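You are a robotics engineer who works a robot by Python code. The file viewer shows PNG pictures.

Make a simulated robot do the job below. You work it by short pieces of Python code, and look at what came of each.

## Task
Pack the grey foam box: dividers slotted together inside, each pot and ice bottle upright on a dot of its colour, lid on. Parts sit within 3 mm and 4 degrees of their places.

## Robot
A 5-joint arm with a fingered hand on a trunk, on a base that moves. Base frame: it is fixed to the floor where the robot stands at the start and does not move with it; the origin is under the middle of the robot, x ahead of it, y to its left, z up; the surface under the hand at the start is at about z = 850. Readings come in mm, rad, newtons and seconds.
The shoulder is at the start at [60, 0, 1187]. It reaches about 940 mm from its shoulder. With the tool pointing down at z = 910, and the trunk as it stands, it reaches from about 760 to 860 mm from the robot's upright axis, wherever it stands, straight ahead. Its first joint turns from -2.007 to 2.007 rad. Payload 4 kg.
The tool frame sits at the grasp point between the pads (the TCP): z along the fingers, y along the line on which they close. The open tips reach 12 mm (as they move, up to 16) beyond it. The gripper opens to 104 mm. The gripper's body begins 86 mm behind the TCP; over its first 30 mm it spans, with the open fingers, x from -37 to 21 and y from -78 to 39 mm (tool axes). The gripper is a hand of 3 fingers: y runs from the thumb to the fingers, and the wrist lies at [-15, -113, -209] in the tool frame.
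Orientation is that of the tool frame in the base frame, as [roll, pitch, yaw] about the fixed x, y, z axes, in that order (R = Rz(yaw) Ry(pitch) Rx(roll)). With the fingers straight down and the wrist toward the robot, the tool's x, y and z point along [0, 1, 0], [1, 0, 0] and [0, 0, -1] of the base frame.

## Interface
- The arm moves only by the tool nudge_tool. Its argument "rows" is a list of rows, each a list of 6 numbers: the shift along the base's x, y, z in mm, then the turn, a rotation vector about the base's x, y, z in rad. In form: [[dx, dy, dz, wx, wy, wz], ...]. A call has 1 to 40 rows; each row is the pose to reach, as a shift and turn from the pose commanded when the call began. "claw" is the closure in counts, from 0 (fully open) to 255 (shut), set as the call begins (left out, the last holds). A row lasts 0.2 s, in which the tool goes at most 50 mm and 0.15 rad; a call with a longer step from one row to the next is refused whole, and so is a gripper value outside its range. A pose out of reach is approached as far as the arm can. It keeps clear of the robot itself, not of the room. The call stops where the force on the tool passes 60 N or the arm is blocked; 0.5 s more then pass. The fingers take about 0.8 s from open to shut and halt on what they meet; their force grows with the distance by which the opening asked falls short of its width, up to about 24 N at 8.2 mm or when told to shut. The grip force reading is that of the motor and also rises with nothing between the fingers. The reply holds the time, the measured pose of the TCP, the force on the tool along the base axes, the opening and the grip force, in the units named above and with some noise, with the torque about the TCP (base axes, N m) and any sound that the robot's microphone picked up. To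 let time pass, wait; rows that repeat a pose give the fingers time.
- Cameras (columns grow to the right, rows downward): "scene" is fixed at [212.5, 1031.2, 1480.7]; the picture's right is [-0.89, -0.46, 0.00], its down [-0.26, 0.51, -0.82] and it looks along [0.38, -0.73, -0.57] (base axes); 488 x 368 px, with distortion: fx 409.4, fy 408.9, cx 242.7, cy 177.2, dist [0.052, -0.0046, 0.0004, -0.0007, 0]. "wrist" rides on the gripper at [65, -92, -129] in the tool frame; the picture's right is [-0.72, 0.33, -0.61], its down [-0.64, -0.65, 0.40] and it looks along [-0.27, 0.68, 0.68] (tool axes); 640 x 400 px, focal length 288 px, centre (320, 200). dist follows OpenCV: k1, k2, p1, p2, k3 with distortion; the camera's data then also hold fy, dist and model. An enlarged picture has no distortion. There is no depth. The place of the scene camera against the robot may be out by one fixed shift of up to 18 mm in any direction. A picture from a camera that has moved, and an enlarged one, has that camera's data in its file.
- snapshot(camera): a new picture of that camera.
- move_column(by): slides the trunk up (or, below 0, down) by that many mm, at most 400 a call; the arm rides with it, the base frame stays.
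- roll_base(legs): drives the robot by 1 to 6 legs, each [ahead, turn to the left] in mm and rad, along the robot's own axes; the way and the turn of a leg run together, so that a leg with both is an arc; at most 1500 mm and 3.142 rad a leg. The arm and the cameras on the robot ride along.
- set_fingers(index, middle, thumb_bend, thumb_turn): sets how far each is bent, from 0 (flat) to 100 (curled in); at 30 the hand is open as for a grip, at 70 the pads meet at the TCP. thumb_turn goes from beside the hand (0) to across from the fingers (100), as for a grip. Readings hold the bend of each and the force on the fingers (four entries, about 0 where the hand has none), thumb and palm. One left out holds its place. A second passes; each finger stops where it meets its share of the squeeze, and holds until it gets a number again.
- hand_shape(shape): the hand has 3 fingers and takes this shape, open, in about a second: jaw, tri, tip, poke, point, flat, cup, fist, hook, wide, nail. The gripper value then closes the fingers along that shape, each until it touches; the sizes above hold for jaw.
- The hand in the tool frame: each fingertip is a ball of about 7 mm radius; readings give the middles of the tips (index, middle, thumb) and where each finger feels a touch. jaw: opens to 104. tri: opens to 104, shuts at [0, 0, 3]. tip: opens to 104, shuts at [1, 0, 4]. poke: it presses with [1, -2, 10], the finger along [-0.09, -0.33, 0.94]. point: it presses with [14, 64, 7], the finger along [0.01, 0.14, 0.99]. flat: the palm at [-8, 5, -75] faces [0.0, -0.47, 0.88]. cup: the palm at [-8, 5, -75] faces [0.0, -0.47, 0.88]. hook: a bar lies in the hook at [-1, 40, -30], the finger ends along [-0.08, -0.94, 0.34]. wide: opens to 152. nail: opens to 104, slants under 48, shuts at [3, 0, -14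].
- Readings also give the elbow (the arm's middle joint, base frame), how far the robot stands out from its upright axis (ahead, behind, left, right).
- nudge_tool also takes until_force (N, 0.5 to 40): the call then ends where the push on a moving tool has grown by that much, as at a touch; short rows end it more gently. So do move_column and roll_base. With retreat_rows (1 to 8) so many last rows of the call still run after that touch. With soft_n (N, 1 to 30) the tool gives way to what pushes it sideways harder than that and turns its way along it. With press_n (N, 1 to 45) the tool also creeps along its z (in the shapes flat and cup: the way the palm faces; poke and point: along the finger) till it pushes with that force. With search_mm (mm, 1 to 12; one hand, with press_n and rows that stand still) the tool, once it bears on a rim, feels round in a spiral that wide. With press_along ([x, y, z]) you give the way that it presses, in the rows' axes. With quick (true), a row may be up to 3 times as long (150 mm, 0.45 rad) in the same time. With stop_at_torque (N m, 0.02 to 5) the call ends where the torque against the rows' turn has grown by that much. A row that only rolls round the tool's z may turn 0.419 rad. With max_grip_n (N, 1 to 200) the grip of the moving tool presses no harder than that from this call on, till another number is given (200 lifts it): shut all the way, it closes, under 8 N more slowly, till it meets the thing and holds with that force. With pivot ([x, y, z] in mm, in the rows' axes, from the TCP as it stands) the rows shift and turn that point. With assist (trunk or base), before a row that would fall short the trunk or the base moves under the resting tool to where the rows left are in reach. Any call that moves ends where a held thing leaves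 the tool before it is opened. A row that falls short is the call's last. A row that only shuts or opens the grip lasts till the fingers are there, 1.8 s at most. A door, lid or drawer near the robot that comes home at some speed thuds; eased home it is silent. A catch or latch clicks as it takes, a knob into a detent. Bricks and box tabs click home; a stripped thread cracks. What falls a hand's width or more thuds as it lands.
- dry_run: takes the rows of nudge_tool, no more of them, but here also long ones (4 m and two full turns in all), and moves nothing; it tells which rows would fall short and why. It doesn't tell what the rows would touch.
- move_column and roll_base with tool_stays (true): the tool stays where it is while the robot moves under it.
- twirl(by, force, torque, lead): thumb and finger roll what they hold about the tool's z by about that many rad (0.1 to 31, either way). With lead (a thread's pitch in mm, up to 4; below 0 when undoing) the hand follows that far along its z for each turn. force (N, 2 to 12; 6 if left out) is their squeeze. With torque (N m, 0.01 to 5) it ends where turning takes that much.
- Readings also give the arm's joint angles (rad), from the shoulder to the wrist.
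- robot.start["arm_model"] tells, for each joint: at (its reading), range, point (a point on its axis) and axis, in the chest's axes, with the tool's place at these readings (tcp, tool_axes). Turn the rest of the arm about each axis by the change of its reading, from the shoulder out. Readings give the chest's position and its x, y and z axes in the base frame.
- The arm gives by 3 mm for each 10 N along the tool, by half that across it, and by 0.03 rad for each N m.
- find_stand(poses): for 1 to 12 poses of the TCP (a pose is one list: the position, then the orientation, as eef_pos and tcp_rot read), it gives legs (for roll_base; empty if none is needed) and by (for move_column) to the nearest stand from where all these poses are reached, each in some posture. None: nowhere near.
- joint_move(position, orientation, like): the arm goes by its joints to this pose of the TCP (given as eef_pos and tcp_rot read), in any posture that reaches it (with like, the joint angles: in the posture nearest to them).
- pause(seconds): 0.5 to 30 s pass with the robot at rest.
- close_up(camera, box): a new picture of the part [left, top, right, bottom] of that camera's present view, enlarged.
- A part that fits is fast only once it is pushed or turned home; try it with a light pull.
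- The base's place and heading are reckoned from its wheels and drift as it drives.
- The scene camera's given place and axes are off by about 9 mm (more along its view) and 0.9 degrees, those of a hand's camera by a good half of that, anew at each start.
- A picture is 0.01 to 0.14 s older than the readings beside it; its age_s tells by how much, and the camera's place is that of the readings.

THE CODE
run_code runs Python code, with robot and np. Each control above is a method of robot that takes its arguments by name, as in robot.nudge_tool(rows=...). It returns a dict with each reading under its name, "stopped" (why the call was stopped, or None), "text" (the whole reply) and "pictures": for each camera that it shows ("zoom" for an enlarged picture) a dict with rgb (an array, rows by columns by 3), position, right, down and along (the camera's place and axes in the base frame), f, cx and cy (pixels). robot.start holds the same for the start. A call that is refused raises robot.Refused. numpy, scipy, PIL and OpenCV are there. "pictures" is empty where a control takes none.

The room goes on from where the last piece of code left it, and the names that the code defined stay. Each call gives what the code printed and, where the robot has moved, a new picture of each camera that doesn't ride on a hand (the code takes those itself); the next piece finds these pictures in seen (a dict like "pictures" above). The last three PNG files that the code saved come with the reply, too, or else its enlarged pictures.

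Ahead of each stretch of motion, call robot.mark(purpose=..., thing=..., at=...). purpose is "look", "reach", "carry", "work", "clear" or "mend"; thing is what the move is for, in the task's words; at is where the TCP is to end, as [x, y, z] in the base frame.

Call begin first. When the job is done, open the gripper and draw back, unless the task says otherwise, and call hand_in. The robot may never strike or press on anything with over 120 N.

Request:
begin()

```text
The code runs in /workdir/runs/start0.
time: 0.0
eef_pos: [550.5, 13.6, 1180.0]
tcp_rot: [3.141, 0.002, 1.569]
force: [0.1, 0.0, -0.3]
torque: [-0.01, 0.0, 0.02]
opening: 103.9
gripper_force: 0.0
shape: jaw
bend: [30.0, 30.0, 30.0, 97.0]
finger forces: [0.1, 0.0, 0.0, 0.0, 0.1, 0.0]
fingertips: [[6.0, 58.0, 3.3], [-11.2, 59.0, 4.0], [0.1, -59.4, 1.5]]
joint angles: [0.005, 0.026, 0.0, 2.037, 0.0, 0.431, -0.003]
elbow: [105.8, 0.9, 1525.5]
trunk travel left (down, up): [-700.0, 290.0]
robot x, y, heading: [0.0, -1.0, 0.001]
stands out: [626.0, 286.0, 326.0, 326.0]
chest position: [0.4, 0.8, 1186.1]
chest axes: [[1.0, 0.0, 0.0], [0.0, 1.0, -0.0001], [0.0, 0.0001, 1.0]]
at 0 s; pictures: scene
```

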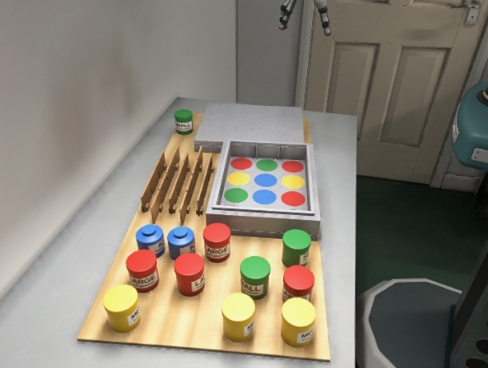

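```python
import pprint
from PIL import Image
s=robot.start
for k,v in s.items():
    if k!='pictures': print(k, v)
for k,v in s['pictures'].items():
    print(k,{a:b for a,b in v.items() if a!='rgb'})
w=robot.snapshot(camera='wrist')
W0=w['pictures']['wrist']
print({a:b for a,b in W0.items() if a!='rgb'})
Image.fromarray(W0['rgb']).resize((1280,800),Image.LANCZOS).save('w0.png')
z=robot.close_up(camera='scene',box=[120,90,340,255])
print(z['text'])
print({a:b for a,b in z['pictures']['zoom'].items() if a!='rgb'}, z['pictures']['zoom']['rgb'].shape)
Image.fromarray(z['pictures']['zoom']['rgb']).save('z1.png')
z2=robot.close_up(camera='scene',box=[80,200,340,368])
Image.fromarray(z2['pictures']['zoom']['rgb']).save('z2.png')
```

```text
stopped None
text time: 0.0
eef_pos: [550.5, 13.6, 1180.0]
tcp_rot: [3.141, 0.002, 1.569]
force: [0.1, 0.0, -0.3]
torque: [-0.01, 0.0, 0.02]
opening: 103.9
gripper_force: 0.0
shape: jaw
bend: [30.0, 30.0, 30.0, 97.0]
finger forces: [0.1, 0.0, 0.0, 0.0, 0.1, 0.0]
fingertips: [[6.0, 58.0, 3.3], [-11.2, 59.0, 4.0], [0.1, -59.4, 1.5]]
joint angles: [0.005, 0.026, 0.0, 2.037, 0.0, 0.431, -0.003]
elbow: [105.8, 0.9, 1525.5]
trunk travel left (down, up): [-700.0, 290.0]
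robot x, y, heading: [0.0, -1.0, 0.001]
stands out: [626.0, 286.0, 326.0, 326.0]
chest position: [0.4, 0.8, 1186.1]
chest axes: [[1.0, 0.0, 0.0], [0.0, 1.0, -0.0001], [0.0, 0.0001, 1.0]]
time 0.0
eef_pos [550.5, 13.6, 1180.0]
tcp_rot [3.141, 0.002, 1.569]
force [0.1, 0.0, -0.3]
torque [-0.01, 0.0, 0.02]
opening 103.9
gripper_force 0.0
shape jaw
bend [30.0, 30.0, 30.0, 97.0]
finger forces [0.1, 0.0, 0.0, 0.0, 0.1, 0.0]
fingertips [[6.0, 58.0, 3.3], [-11.2, 59.0, 4.0], [0.1, -59.4, 1.5]]
joint angles [0.005, 0.026, 0.0, 2.037, 0.0, 0.431, -0.003]
elbow [105.8, 0.9, 1525.5]
trunk travel left (down, up) [-700.0, 290.0]
robot x, y, heading [0.0, -1.0, 0.001]
stands out [626.0, 286.0, 326.0, 326.0]
chest position [0.4, 0.8, 1186.1]
chest axes [[1.0, 0.0, 0.0], [0.0, 1.0, -0.0001], [0.0, 0.0001, 1.0]]
arm_model {'at': [0.00454, 0.02688, 0.0, 2.03732, 0.0, 0.43162, -0.00367], 'range': [[-1.95477, 1.95477], [-0.31416, 2.70526], [0.0, 0.0], [0.03491, 2.56563], [0.0, 0.0], [-2.00713, 2.00713], [-3.00197, 3.00197]], 'point': [[60.0, -0.1, -99.9], [60.0, -0.1, 0.1], [62.7, -0.1, 101.8], [106.4, -0.3, 338.3], [224.1, -0.9, 317.5], [436.5, -1.8, 203.3], [478.6, -2.0, 147.4]], 'axis': [[0.0, 0.0001, -1.0], [0.0045, 1.0, 0.0001], [0.0, 0.0, 0.0], [0.0045, 1.0, 0.0001], [0.0, 0.0, 0.0], [0.0045, 1.0, 0.0001], [0.6018, -0.0026, -0.7986]], 'slides': [False, False, False, False, False, False, False], 'tcp': [550.0, 12.7, -6.0], 'tool_axes': [[0.0016, 1.0, -0.0021], [1.0, -0.0016, 0.0], [0.0, -0.0021, -1.0]]}
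scene {'position': array([ 212.5, 1031.2, 1480.7]), 'right': array([-0.8879, -0.4599,  0.    ]), 'down': array([-0.2641,  0.5099, -0.8187]), 'along': array([ 0.3766, -0.727 , -0.5742]), 'f': 409.4, 'cx': 242.7, 'cy': 177.2, 'fy': 408.9, 'dist': array([ 0.052 , -0.0046,  0.0004, -0.0007,  0.    ]), 'model': 'radial', 'age_s': 0.074}
wrist {'position': array([ 457. ,   78.6, 1309.3]), 'right': array([ 0.3255, -0.7185,  0.6148]), 'down': array([-0.6542, -0.6405, -0.4022]), 'along': array([ 0.6828, -0.2713, -0.6785]), 'f': 288.3, 'cx': 320.0, 'cy': 200.0, 'age_s': 0.039}
{'position': array([ 457. ,   78.6, 1309.3]), 'right': array([ 0.3255, -0.7185,  0.6148]), 'down': array([-0.6542, -0.6405, -0.4022]), 'along': array([ 0.6828, -0.2713, -0.6785]), 'f': 288.3, 'cx': 320.0, 'cy': 200.0, 'age_s': 0.039}
2.23 times; it has an f, cx and cy of its own
{'position': array([ 212.5, 1031.2, 1480.7]), 'right': array([-0.8879, -0.4599,  0.    ]), 'down': array([-0.2641,  0.5099, -0.8187]), 'along': array([ 0.3766, -0.727 , -0.5742]), 'f': 911.8, 'cx': 271.7, 'cy': 196.5, 'age_s': 0.074} (372, 488, 3)
at 0 s; pictures: w0.png, z1.png, z2.png
```

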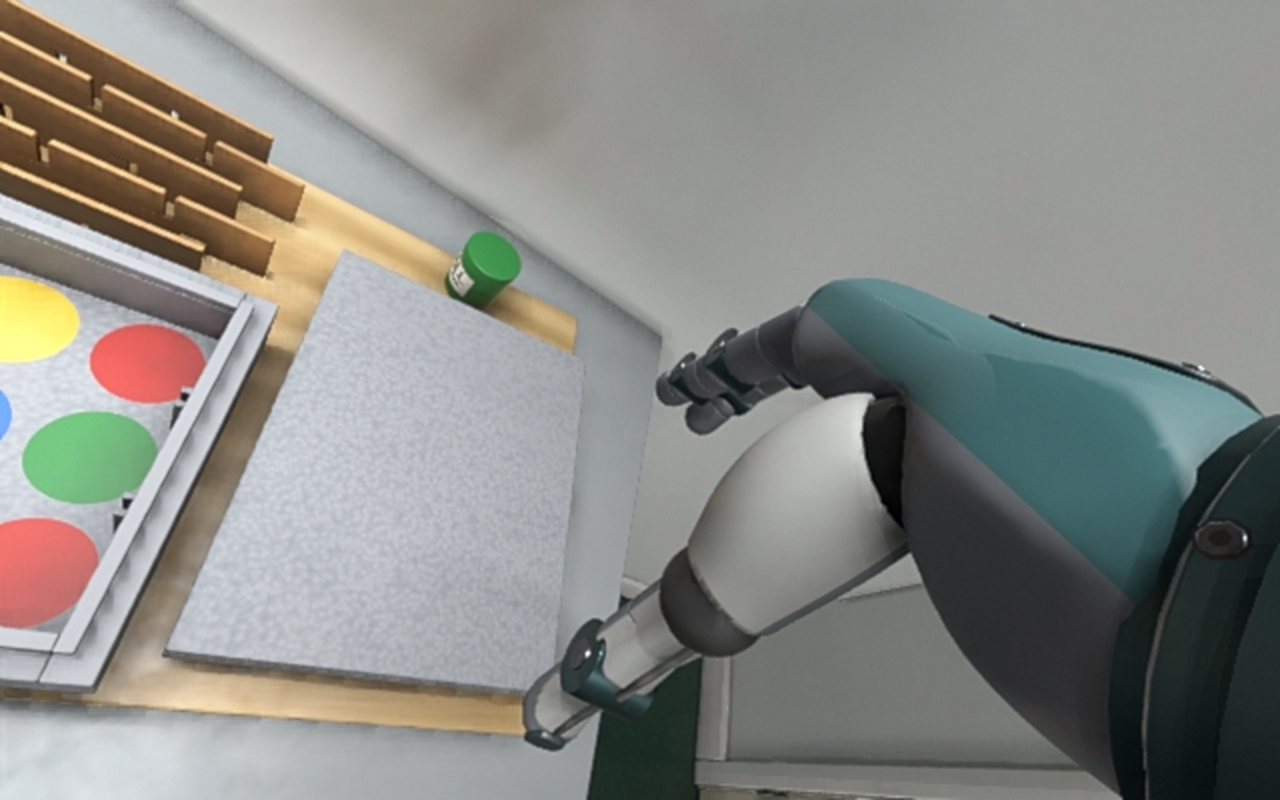

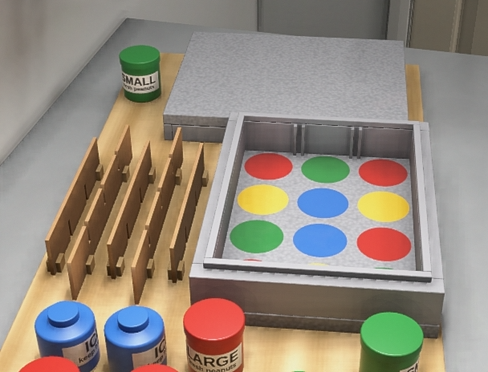

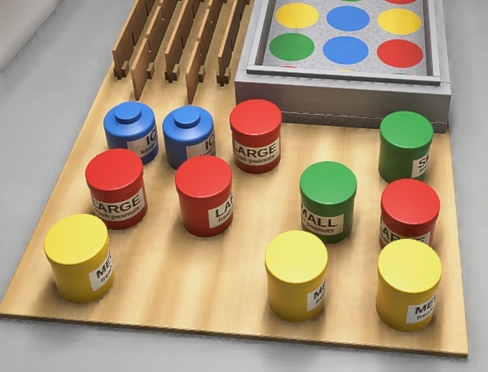

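```python
def zoom(cam,box,name=None,scale=2):
    z=robot.close_up(camera=cam,box=box)
    p=z['pictures']['zoom']
    if name:
        im=Image.fromarray(p['rgb']); im.resize((im.width*scale,im.height*scale),Image.LANCZOS).save(name)
    return p
def info(p): return {a:b for a,b in p.items() if a!='rgb'}, p['rgb'].shape
Zd=zoom('scene',[130,140,230,230],'a.png');print(info(Zd))
Zb=zoom('scene',[200,132,330,242],'b.png');print(info(Zb))
Zl=zoom('scene',[165,90,320,165],'c.png');print(info(Zl))
```

```text
({'position': array([ 212.5, 1031.2, 1480.7]), 'right': array([-0.8879, -0.4599,  0.    ]), 'down': array([-0.2641,  0.5099, -0.8187]), 'along': array([ 0.3766, -0.727 , -0.5742]), 'f': 1693.3, 'cx': 502.2, 'cy': 153.9, 'age_s': 0.074}, (372, 488, 3))
({'position': array([ 212.5, 1031.2, 1480.7]), 'right': array([-0.8879, -0.4599,  0.    ]), 'down': array([-0.2641,  0.5099, -0.8187]), 'along': array([ 0.3766, -0.727 , -0.5742]), 'f': 1385.4, 'cx': 168.7, 'cy': 153.1, 'age_s': 0.074}, (372, 488, 3))
({'position': array([ 212.5, 1031.2, 1480.7]), 'right': array([-0.8879, -0.4599,  0.    ]), 'down': array([-0.2641,  0.5099, -0.8187]), 'along': array([ 0.3766, -0.727 , -0.5742]), 'f': 1291.8, 'cx': 244.4, 'cy': 342.8, 'age_s': 0.074}, (372, 488, 3))
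at 0 s; pictures: a.png, b.png, c.png
```

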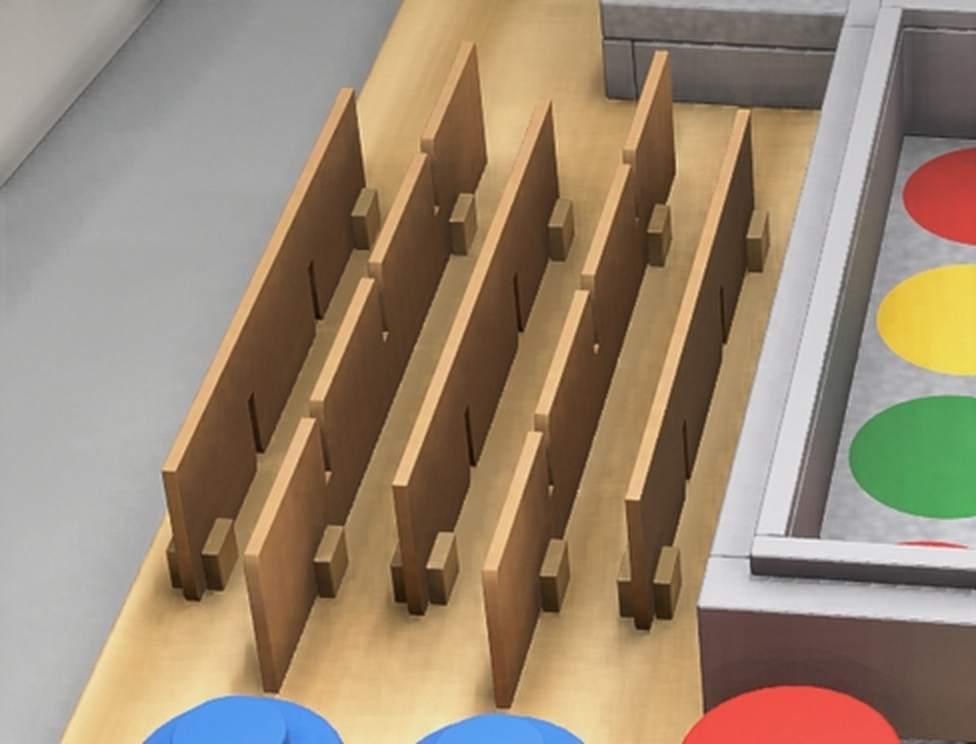

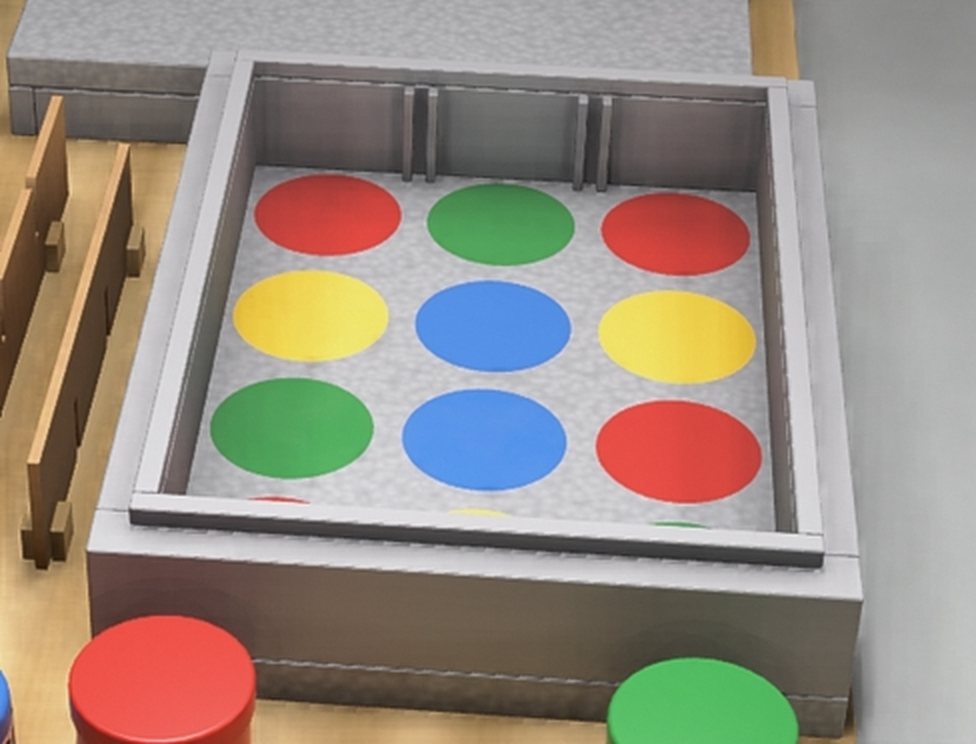

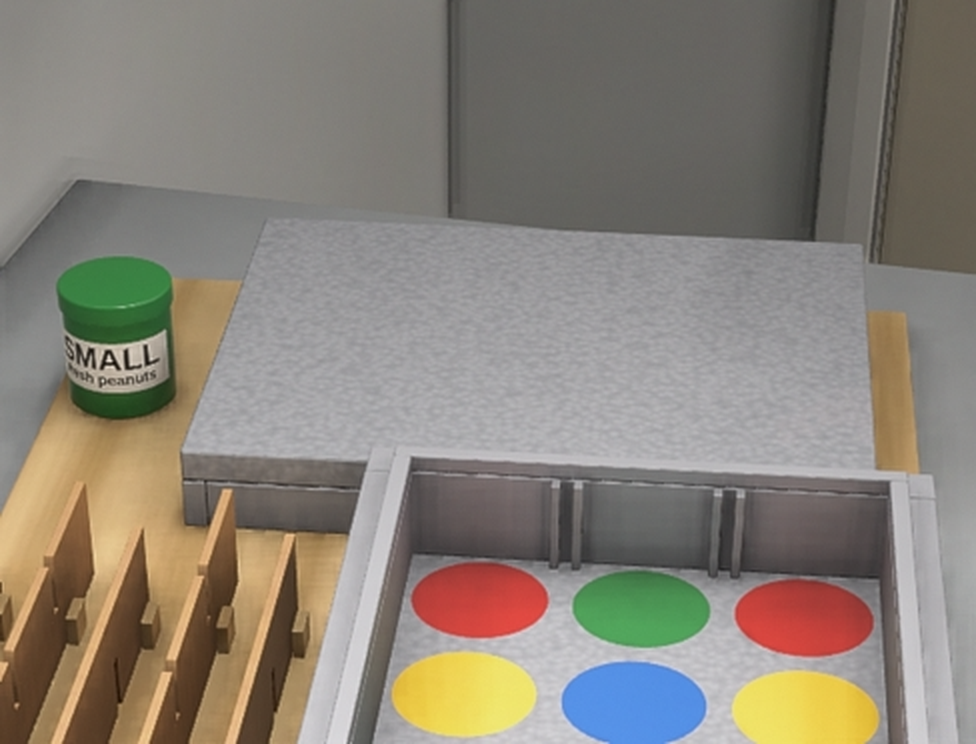

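```python
import cv2
from scipy.spatial.transform import Rotation as Rot
from scipy.optimize import least_squares
np.set_printoptions(precision=2,suppress=True,linewidth=150)
def ray(p,u,v):
    x=(u-p['cx'])/p['f']; y=(v-p['cy'])/p.get('fy',p['f'])
    if 'dist' in p:
        K=np.array([[p['f'],0,p['cx']],[0,p['fy'],p['cy']],[0,0,1]])
        x,y=cv2.undistortPoints(np.array([[[u,v]]],float),K,np.array(p['dist']))[0,0]
    d=np.array(p['along'])+x*np.array(p['right'])+y*np.array(p['down'])
    return np.array(p['position'],float),d/np.linalg.norm(d)
def atz(p,u,v,z):
    o,d=ray(p,u,v); return o+d*(z-o[2])/d[2]
def proj(p,P):
    P=np.atleast_2d(P)-np.array(p['position'])
    X=P@np.array(p['right']);Y=P@np.array(p['down']);Z=P@np.array(p['along'])
    x=X/Z;y=Y/Z
    if 'dist' in p:
        k1,k2,p1,p2,k3=p['dist'];r2=x*x+y*y;f=1+k1*r2+k2*r2*r2
        x,y=x*f+2*p1*x*y+p2*(r2+2*x*x),y*f+p1*(r2+2*y*y)+2*p2*x*y
    return np.stack([p['cx']+p['f']*x,p['cy']+p.get('fy',p['f'])*y],-1)
def tri(*rs):
    A=np.zeros((3,3));b=np.zeros(3)
    for o,d in rs:
        M=np.eye(3)-np.outer(d,d);A+=M;b+=M@o
    P=np.linalg.solve(A,b)
    return P,[np.linalg.norm(np.cross(P-o,d)) for o,d in rs]
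S0=robot.start['pictures']['scene']
h=lambda p,u,v: ray(p,u/2-.25,v/2-.25)
print('lid far-left',tri(h(Zl,265,220),h(W0,585,365)))
print('lid near-left',tri(h(Zl,181,452),h(W0,345,250)))
print('lid far-right',tri(h(Zl,863,245),h(W0,548,690)))
print('red dot',tri(h(Zb,328,214),h(W0,147,363)))
print('green dot',tri(h(Zb,501,224),h(W0,90,457)))
print('red dot2',tri(h(Zb,676,234),h(W0,30,572)))
print('box corner',tri(h(Zb,213,50),h(W0,278,306)))
print('box corner',tri(h(Zb,815,83),h(W0,94,688)))
print('pot top',tri(h(Zl,116,283),h(W0,490,258)))
print('board corner',tri(h(Zl,906,313),h(W0,560,735)))
for u,v in [(80,340),(329,361),(357,115),(178,97),(355,368)]: print(u,v,atz(S0,u,v,850))
```

```text
lid far-left (array([875.3 , -16.06, 898.44]), [np.float64(14.156779703009354), np.float64(14.15677970300961)])
lid near-left (array([787.23, 203.63, 898.89]), [np.float64(10.384115466972755), np.float64(10.384115466972743)])
lid far-right (array([ 585.75, -112.21,  916.09]), [np.float64(7.313610635987919), np.float64(7.313610635987914)])
red dot (array([628.09, 221.03, 881.69]), [np.float64(8.552514239243166), np.float64(8.552514239242965)])
green dot (array([565.37, 195.81, 882.71]), [np.float64(7.676396987540781), np.float64(7.676396987540691)])
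red dot2 (array([504.81, 168.23, 881.95]), [np.float64(5.6024878476539115), np.float64(5.602487847653994)])
box corner (array([695.01, 192.09, 921.59]), [np.float64(9.461301618648061), np.float64(9.46130161864778)])
box corner (array([474.97, 103.74, 925.13]), [np.float64(5.508073981950476), np.float64(5.508073981950487)])
pot top (array([874.76, 119.72, 921.63]), [np.float64(13.739324312596144), np.float64(13.739324312595897)])
board corner (array([ 579.14, -166.94,  856.22]), [np.float64(5.063497891509947), np.float64(5.063497891509837)])
80 340 [649.62 786.21 850.  ]
329 361 [262.49 629.99 850.  ]
357 115 [ 450.36 -274.53  850.  ]
178 97 [1077.6  -117.51  850.  ]
355 368 [222.37 621.9  850.  ]
at 0 s; pictures: none, as the robot has not moved
```

```python
import time
def mosaic(cam,box,k=6.0,base=None):
    """undistorted enlarged picture of box (pixels of the plain view), as a pinhole camera dict"""
    Wd,Ht=(488,368) if cam=='scene' else (640,400)
    f0,cx0,cy0=(409.4,242.7,177.2) if cam=='scene' else (288.3,320.,200.)
    l,t,r,b=box
    tw,th=Wd/k,Ht/k
    nx=max(1,int(np.ceil((r-l-6)/(tw-6))));ny=max(1,int(np.ceil((b-t-6)/(th-6))))
    F=f0*k;CX=(cx0-l)*k;CY=(cy0-t)*k
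    w,hh=int((r-l)*k),int((b-t)*k)
    acc=np.zeros((hh,w,3),np.float32);wt=np.zeros((hh,w),np.float32);ps=[]
    for x0 in (np.linspace(l,r-tw,nx) if nx>1 else [(l+r-tw)/2]):
        for y0 in (np.linspace(t,b-th,ny) if ny>1 else [(t+b-th)/2]):
            x0=float(np.clip(x0,0,Wd-tw));y0=float(np.clip(y0,0,Ht-th))
            p=robot.close_up(camera=cam,box=[x0,y0,x0+tw,y0+th])['pictures']['zoom'];ps.append(p)
            s=F/p['f'];M=np.array([[s,0,CX-s*p['cx']],[0,s,CY-s*p['cy']]])
            im=p['rgb'].astype(np.float32)
            yy,xx=np.mgrid[:im.shape[0],:im.shape[1]]
            m=np.minimum(np.minimum(xx,im.shape[1]-1-xx),np.minimum(yy,im.shape[0]-1-yy)).astype(np.float32)
            m=np.clip(m,0,15)**2
            mm=cv2.warpAffine(m,M,(w,hh));acc+=cv2.warpAffine(im,M,(w,hh),flags=cv2.INTER_CUBIC,borderMode=cv2.BORDER_REPLICATE)*mm[...,None];wt+=mm
    out={kk:np.mean([np.array(p[kk],float) for p in ps],0) for kk in ('position','right','down','along')}
    out.update(rgb=np.clip(acc/np.maximum(wt,1e-6)[...,None],0,255).astype(np.uint8),f=F,cx=CX,cy=CY,cam=cam)
    return out
def save(p,name,crop=None,s=1):
    im=p['rgb'] if isinstance(p,dict) else p
    if crop: im=im[crop[1]:crop[3],crop[0]:crop[2]]
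    if s!=1: im=cv2.resize(im,None,fx=s,fy=s,interpolation=cv2.INTER_CUBIC if s>1 else cv2.INTER_AREA)
    Image.fromarray(im).save(name)
t0=time.time()
MS=mosaic('scene',[70,90,370,368]);print(time.time()-t0,MS['rgb'].shape)
save(MS,'a.png',[400,0,1600,950]);save(MS,'b.png',[0,750,1600,1668])
MW0=mosaic('wrist',[0,0,400,400],k=4);print(time.time()-t0)
save(MW0,'c.png')
```

```text
28.688450813293457 (1668, 1800, 3)
50.81060457229614
at 0 s; pictures: a.png, b.png, c.png
```

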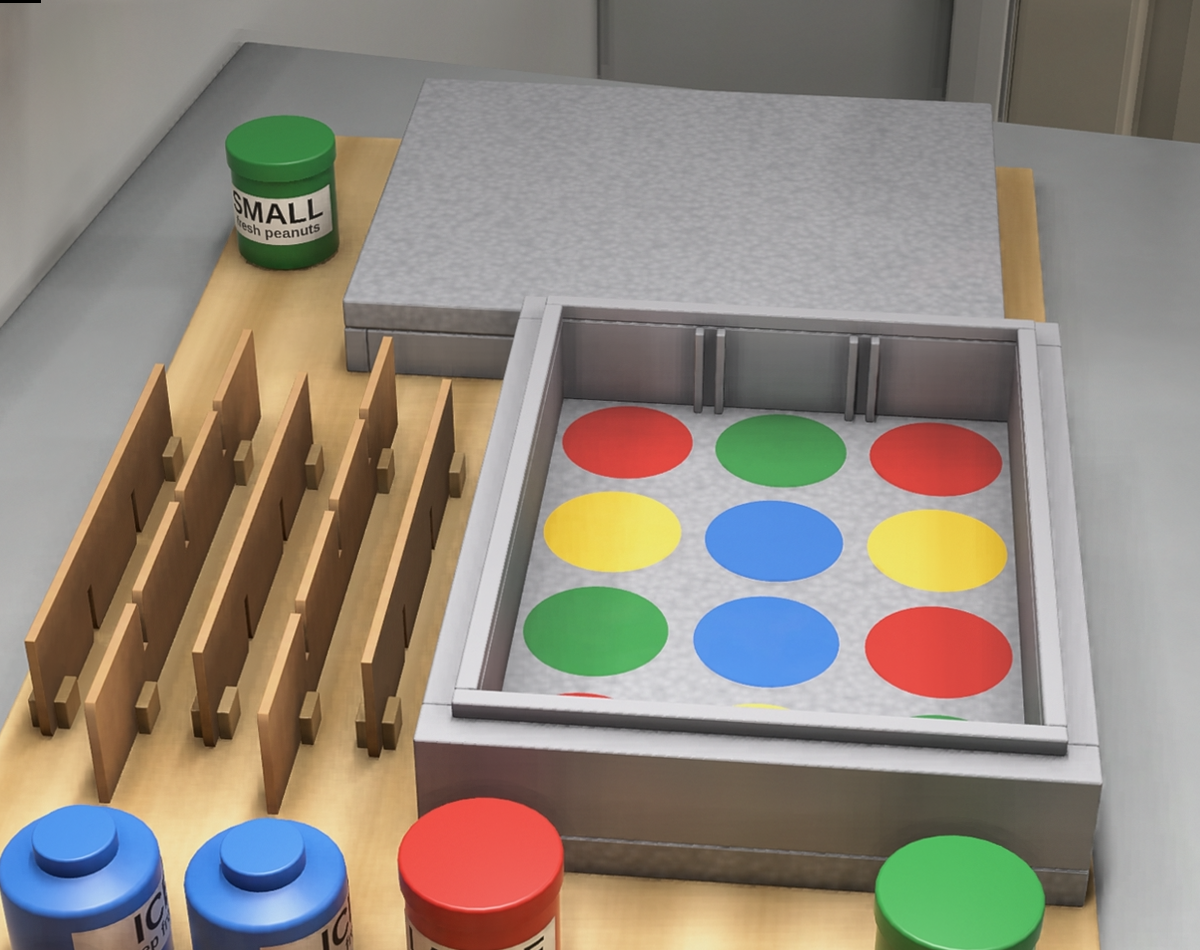

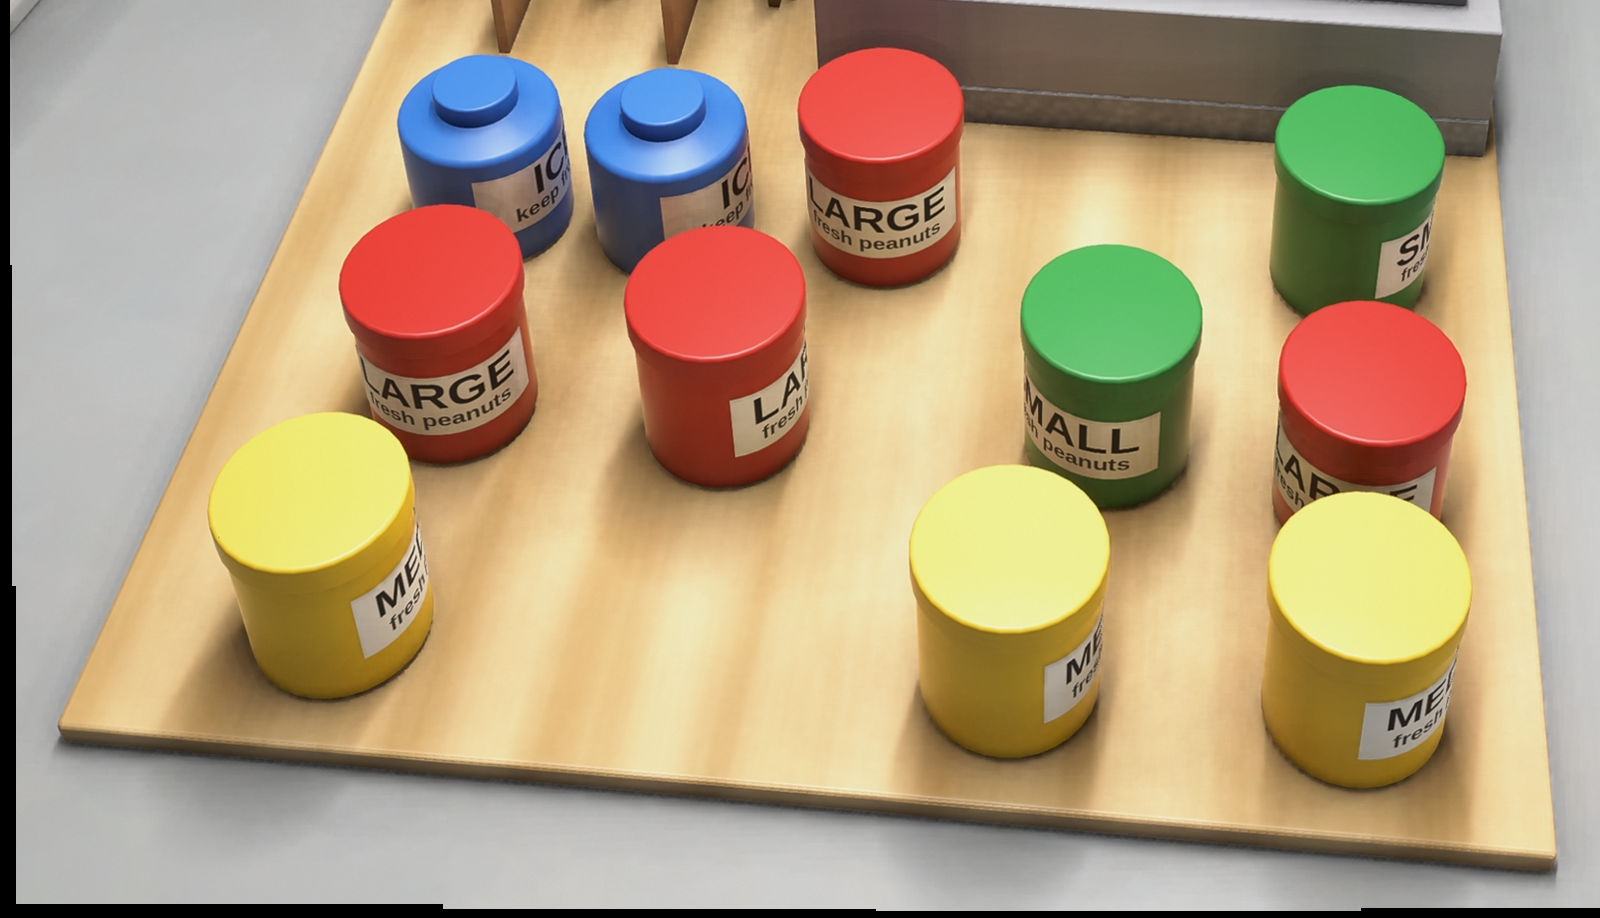

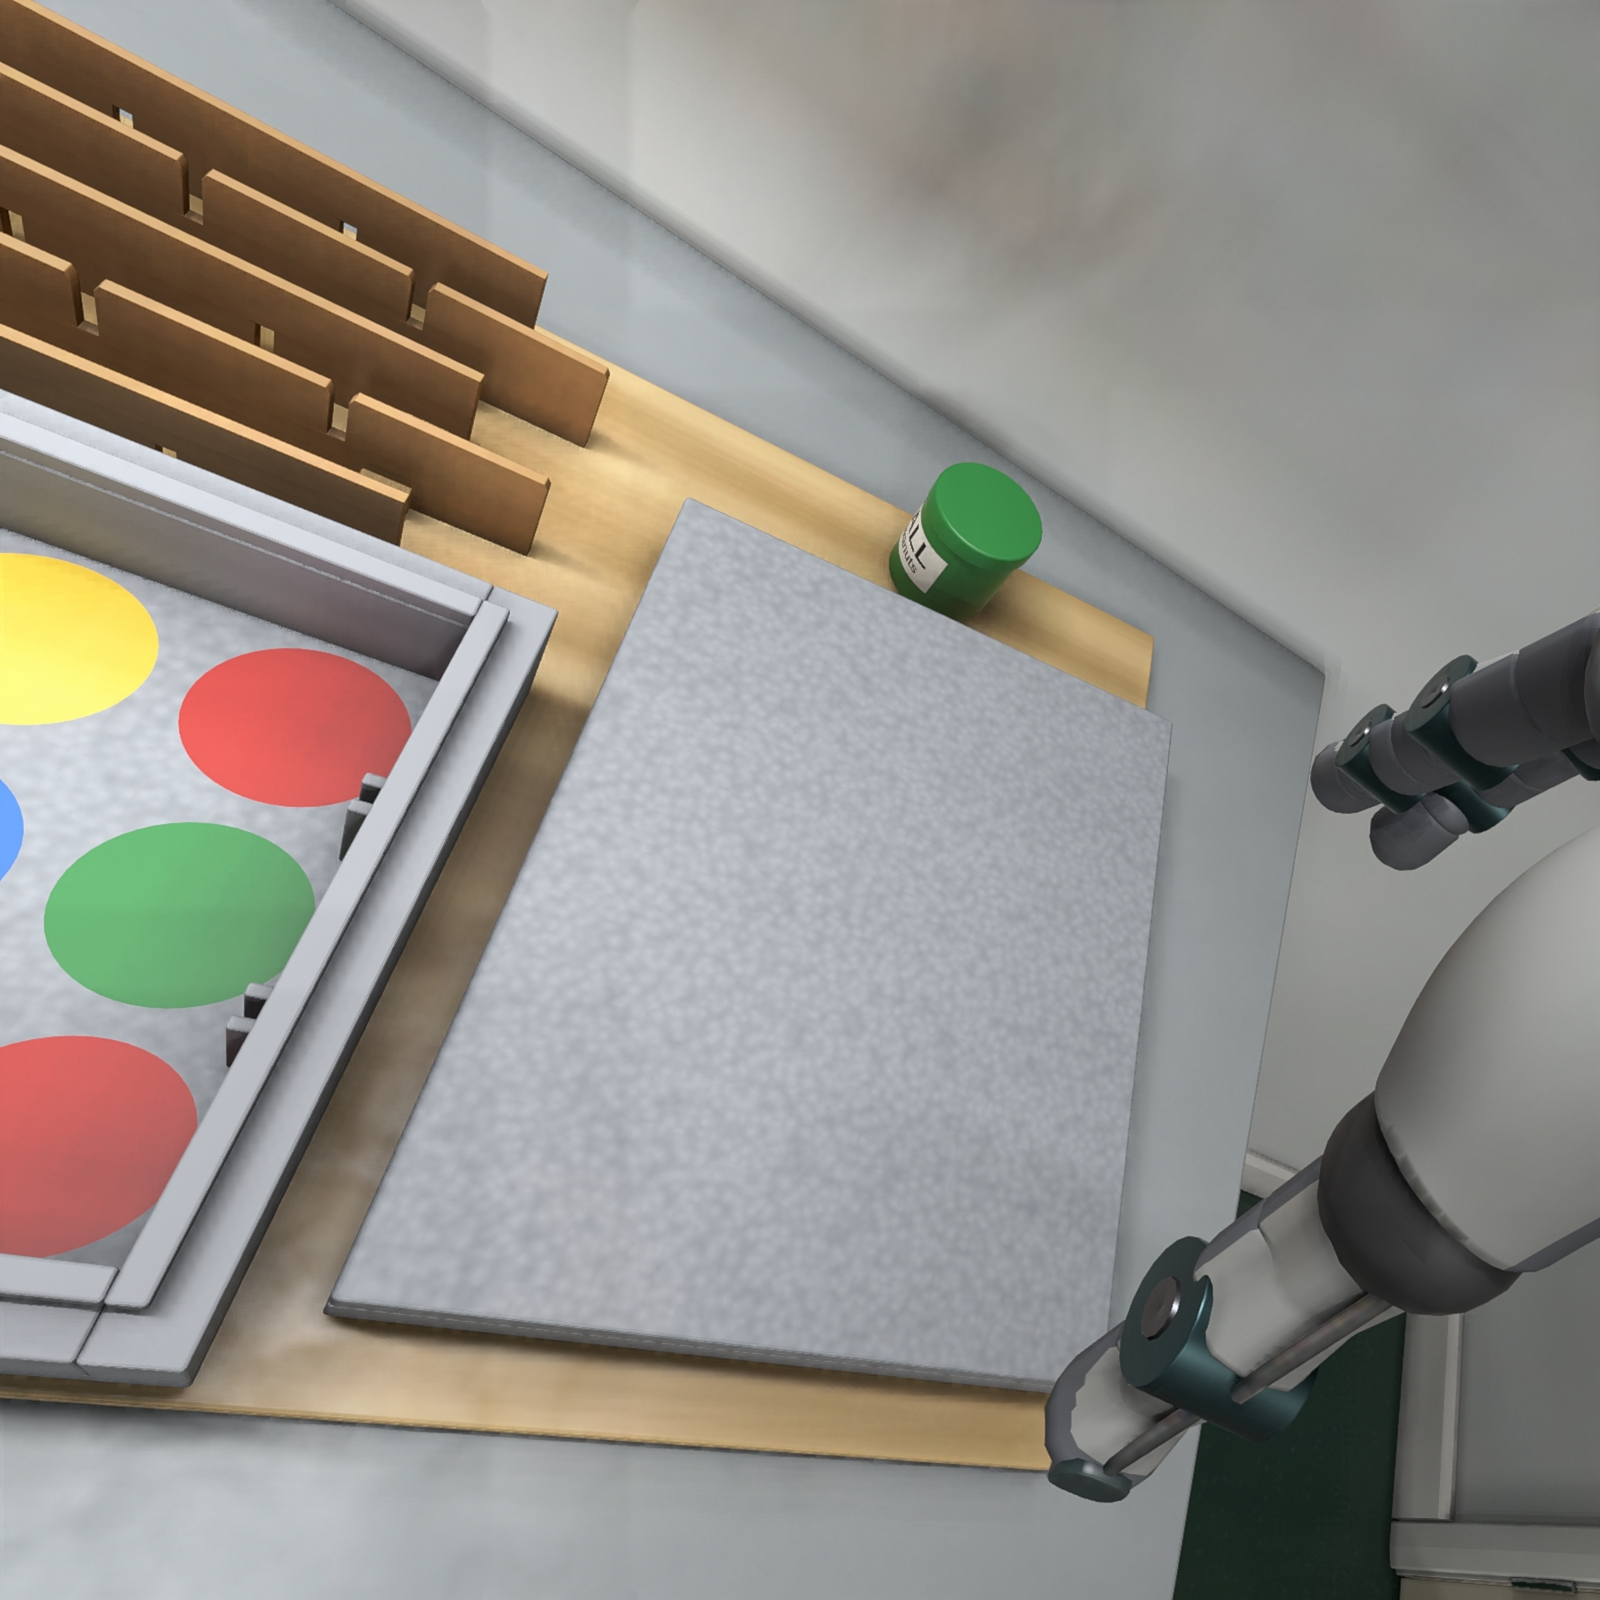

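```python
def RofP(p):
    R=np.stack([p['right'],p['down'],p['along']],1).astype(float)
    U,_,Vt=np.linalg.svd(R);return U@Vt
def withpose(p,R,t):
    q=dict(p);q.update(position=np.array(t,float),right=R[:,0],down=R[:,1],along=R[:,2]);return q
def Rz(a): return Rot.from_euler('z',a).as_matrix()
def Rx(a): return Rot.from_euler('x',a).as_matrix()
def Ry(a): return Rot.from_euler('y',a).as_matrix()
def rv(w): return Rot.from_rotvec(w).as_matrix()
names=dict(ox=118,oy=152,hw=70,hf=14,lx=106,ly=140,hl=78,ix=100,iy=134,pitch=68,
  d0=150,dp=32,dy=0,dL=132,dS=98,dh=50,dt=2.2,lcx=100,lcy=-310,lyaw=0,lh=30,bx0=-120,bx1=300,by0=-450,by1=450,sx=560,)
names.pop('sx')
def model(q):
    P={}
    for sx,a in ((1,'+'),(-1,'-')):
        for sy,b in ((1,'+'),(-1,'-')):
            P['w'+a+b]=[sx*q['ox'],sy*q['oy'],q['hw']];P['b'+a+b]=[sx*q['ox'],sy*q['oy'],0];P['f'+a+b]=[sx*q['ox'],sy*q['oy'],q['hf']]
            P['l'+a+b]=[sx*q['lx'],sy*q['ly'],q['hl']];P['lb'+a+b]=[sx*q['lx'],sy*q['ly'],q['hw']];P['i'+a+b]=[sx*q['ix'],sy*q['iy'],q['hf']]
            P['it'+a+b]=[sx*q['ix'],sy*q['iy'],q['hl']]
            c=np.array([q['lcx'],q['lcy'],0])+Rz(q['lyaw'])@[sx*q['oy'],sy*q['ox'],0]
            P['Lb'+a+b]=c;P['Lt'+a+b]=c+[0,0,q['lh']]
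            P['B'+a+b]=[q['bx1'] if sx>0 else q['bx0'],q['by1'] if sy>0 else q['by0'],0]
    for i in range(3):
        for j in range(4): P['dot%d%d'%(i,j)]=[(i-1)*q['pitch'],(j-1.5)*q['pitch'],q['hf']]
    for k in range(5):
        L=q['dL'] if k%2 else q['dS']
        for sy,b in ((1,'+'),(-1,'-')):
            P['dt%d'%k+b]=[q['d0']+k*q['dp'],q['dy']+sy*L,q['dh']];P['db%d'%k+b]=[q['d0']+k*q['dp'],q['dy']+sy*L,0]
    return {k:np.array(v,float) for k,v in P.items()}
oS={'w+-':(526,297),'w--':(1059,324),'w++':(415,737),'w-+':(1102,783),'b-+':(1085,905),'f-+':(1089,871),'l++':(453,702),'l-+':(1067,741),'l+-':(548,297),'l--':(1035,321),
'lb++':(453,716),'lb-+':(1065,755),'i+-':(563,398),'i--':(1008,421),'it+-':(562,305),'it--':(1018,329),'it++':(473,689),'it-+':(1046,725),
'dot20':(627.5,441.5),'dot10':(781,450.3),'dot00':(936,458.5),'dot21':(612.5,531),'dot11':(774,540.3),'dot01':(937.5,550),'dot22':(595.7,630.5),'dot12':(766.5,641.2),'dot02':(938.5,651.7),
'dt0+':(366,663),'dt0-':(447,380),'dt1+':(263,714),'dt1-':(388,337),'dt2+':(198,651),'dt2-':(303,374),'dt3+':(90,701),'dt3-':(248,331),'dt4+':(31,641),'dt4-':(160,365),
'db0+':(374,756),'db1+':(273,812),'db2+':(210,745),'db3+':(105,802),'db4+':(48,735),
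'Lt+-':(426,79),'Lt--':(991,103),'Lt++':(343,302),'Lb++':(347,370),'B--':(1032,169)}
oS={k:(u+400,v) for k,(u,v) in oS.items()};oS['B++']=(59,750+724);oS['B-+']=(1557,750+857)
oW={'w+-':(558,611),'w--':(187,1373),'l+-':(509,608),'l--':(144,1307),'it--':(118,1268),'dot20':(296,726),'dot10':(180,913),
'dt0-':(409,491),'dt1-':(549,480),'dt2-':(483,376),'dt3-':(608,372),'dt4-':(547,273),'db1-':(530,553),'db3-':(587,445),
'Lt+-':(1172,724),'Lt++':(688,498),'Lt-+':(329,1299),'B+-':(1154,637)}
keys=list(names)
def unpack(x):
    q=dict(zip(keys,x[:len(keys)]));r=x[len(keys):]
    Rb=Rz(r[3]);tb=r[:3]
    cs=withpose(MS,rv(r[4:7])@RofP(MS),MS['position']+r[7:10]);cw=withpose(MW0,rv(r[10:13])@RofP(MW0),MW0['position']+r[13:16])
    return q,Rb,tb,cs,cw,r
def res(x):
    q,Rb,tb,cs,cw,r=unpack(x);P=model(q);e=[]
    for c,o in ((cs,oS),(cw,oW)):
        e.append(((proj(c,np.array([P[k] for k in o])@Rb.T+tb)-np.array(list(o.values())))/1.2).ravel())
    e+= [r[4:7]/0.01,r[7:10]/12,r[10:13]/0.006,r[13:16]/3,[(tb[2]-858)/5]]
    return np.concatenate(e)
x0=np.r_[list(names.values()),525,290,858,0.39,np.zeros(12)]
sol=least_squares(res,x0,loss='soft_l1',x_scale='jac')
q,Rb,tb,cs,cw,r=unpack(sol.x);print({k:round(v,3) for k,v in q.items()});print(r,np.degrees(r[3]),r[4:7]*57.3,r[10:13]*57.3)
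P=model(q)
for c,o in ((cs,oS),(cw,oW)):
    print({k:tuple((proj(c,P[k]@Rb.T+tb)[0]-o[k]).round(1).tolist()) for k in o})
```

```text
{'ox': np.float64(119.161), 'oy': np.float64(153.08), 'hw': np.float64(59.124), 'hf': np.float64(17.8), 'lx': np.float64(107.178), 'ly': np.float64(140.885), 'hl': np.float64(66.67), 'ix': np.float64(100.13), 'iy': np.float64(133.341), 'pitch': np.float64(67.483), 'd0': np.float64(147.057), 'dp': np.float64(31.833), 'dy': np.float64(-0.719), 'dL': np.float64(131.822), 'dS': np.float64(98.032), 'dh': np.float64(46.797), 'dt': np.float64(294.695), 'lcx': np.float64(54.67), 'lcy': np.float64(-293.998), 'lyaw': np.float64(-0.003), 'lh': np.float64(37.885), 'bx0': np.float64(-123.932), 'bx1': np.float64(292.674), 'by0': np.float64(-417.122), 'by1': np.float64(418.92)}
[526.6  290.63 855.31   0.38   0.01   0.01  -0.01   4.43  -5.31  -3.89  -0.    -0.01   0.    -0.26   0.31   1.16] 21.82718417371118 [ 0.41  0.56 -0.38] [-0.03 -0.46  0.17]
{'w+-': (-0.6, -1.1), 'w--': (-0.5, -0.9), 'w++': (-0.7, 1.4), 'w-+': (0.1, -0.7), 'b-+': (-2.1, 1.7), 'f-+': (-0.5, -0.7), 'l++': (-0.3, -0.4), 'l-+': (0.4, -0.8), 'l+-': (0.3, -0.6), 'l--': (-0.9, 0.2), 'lb++': (0.5, 2.1), 'lb-+': (0.1, 1.7), 'i+-': (0.4, 1.0), 'i--': (0.0, 2.0), 'it+-': (0.1, 0.9), 'it--': (0.5, 0.2), 'it++': (2.7, 0.2), 'it-+': (-0.1, -0.2), 'dot20': (1.0, 0.7), 'dot10': (0.3, 0.3), 'dot00': (-0.6, 0.5), 'dot21': (1.1, 0.2), 'dot11': (0.4, 0.2), 'dot01': (-0.8, -0.2), 'dot22': (1.3, -0.3), 'dot12': (0.3, -0.7), 'dot02': (-0.3, -0.9), 'dt0+': (0.2, -1.8), 'dt0-': (-0.3, 0.1), 'dt1+': (-0.6, 0.3), 'dt1-': (-0.1, -0.9), 'dt2+': (-0.2, -0.2), 'dt2-': (-0.2, -1.6), 'dt3+': (-0.2, 2.4), 'dt3-': (0.1, -2.2), 'dt4+': (0.0, -0.5), 'dt4-': (0.1, -0.2), 'db0+': (-0.7, 0.5), 'db1+': (-0.1, -1.4), 'db2+':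 (-0.2, 1.0), 'db3+': (0.3, -2.4), 'db4+': (-0.3, 0.5), 'Lt+-': (-0.2, 0.6), 'Lt--': (1.1, 2.6), 'Lt++': (-0.3, -0.3), 'Lb++': (0.9, 0.8), 'B--': (0.2, -1.5), 'B++': (-0.1, 1.4), 'B-+': (0.0, -1.3)}
{'w+-': (0.6, -1.9), 'w--': (-4.2, -0.3), 'l+-': (0.1, 0.4), 'l--': (-0.6, 0.2), 'it--': (0.6, 1.9), 'dot20': (1.5, -0.8), 'dot10': (3.7, -1.4), 'dt0-': (-2.1, 5.9), 'dt1-': (1.7, 1.4), 'dt2-': (-0.7, 1.3), 'dt3-': (1.9, -0.2), 'dt4-': (-0.4, 2.4), 'db1-': (-1.8, -2.2), 'db3-': (-1.8, -1.6), 'Lt+-': (0.4, -0.2), 'Lt++': (0.3, -1.4), 'Lt-+': (0.4, 0.1), 'B+-': (-0.6, -0.0)}
at 0 s; pictures: none, as the robot has not moved
```

```python
Q=q
def inbox(c,Rb,tb): return withpose(c,Rb.T@RofP(c),Rb.T@(c['position']-tb))
CS=inbox(cs,Rb,tb);CW0=inbox(cw,Rb,tb)
print(CS['position'],CW0['position'])
def atplane(p,u,v,ax,val):
    o,d=ray(p,u,v);return o+d*(val-o[ax])/d[ax]
save(MS,'a.png',[1060,290,1320,450],5)
save(MS,'b.png',[400,560,860,840],3)
save(CW0,'c.png',[0,100,640,600],2)
print('table edge',[atz(CS,u,v,-6) for u,v in [(645,43)]], [atz(CW0,u,v,-6) for u,v in [(1323,678),(1174,1598),(330,0)]])
ST=withpose(S0,RofP(CS),CS['position'])
print([atz(ST,u,v,-6) for u,v in [(357,115),(355,368),(356,240)]])
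print('robot in box frame',Rb.T@(np.array([0,0,855])-tb))
```

```text
[-14.1  797.68 621.5 ] [-143.57 -170.57  455.15]
table edge [array([ 340.09, -543.38,   -6.  ])] [array([ 334.98, -549.24,   -6.  ]), array([-164.54, -480.73,   -6.  ]), array([418.41,  28.  ,  -6.  ])]
[array([-285.1 , -464.73,   -6.  ]), array([-162.26,  425.2 ,   -6.  ]), array([-203.4 ,  134.68,   -6.  ])]
robot in box frame [-596.91  -74.     -0.31]
at 0 s; pictures: a.png, b.png, c.png
```

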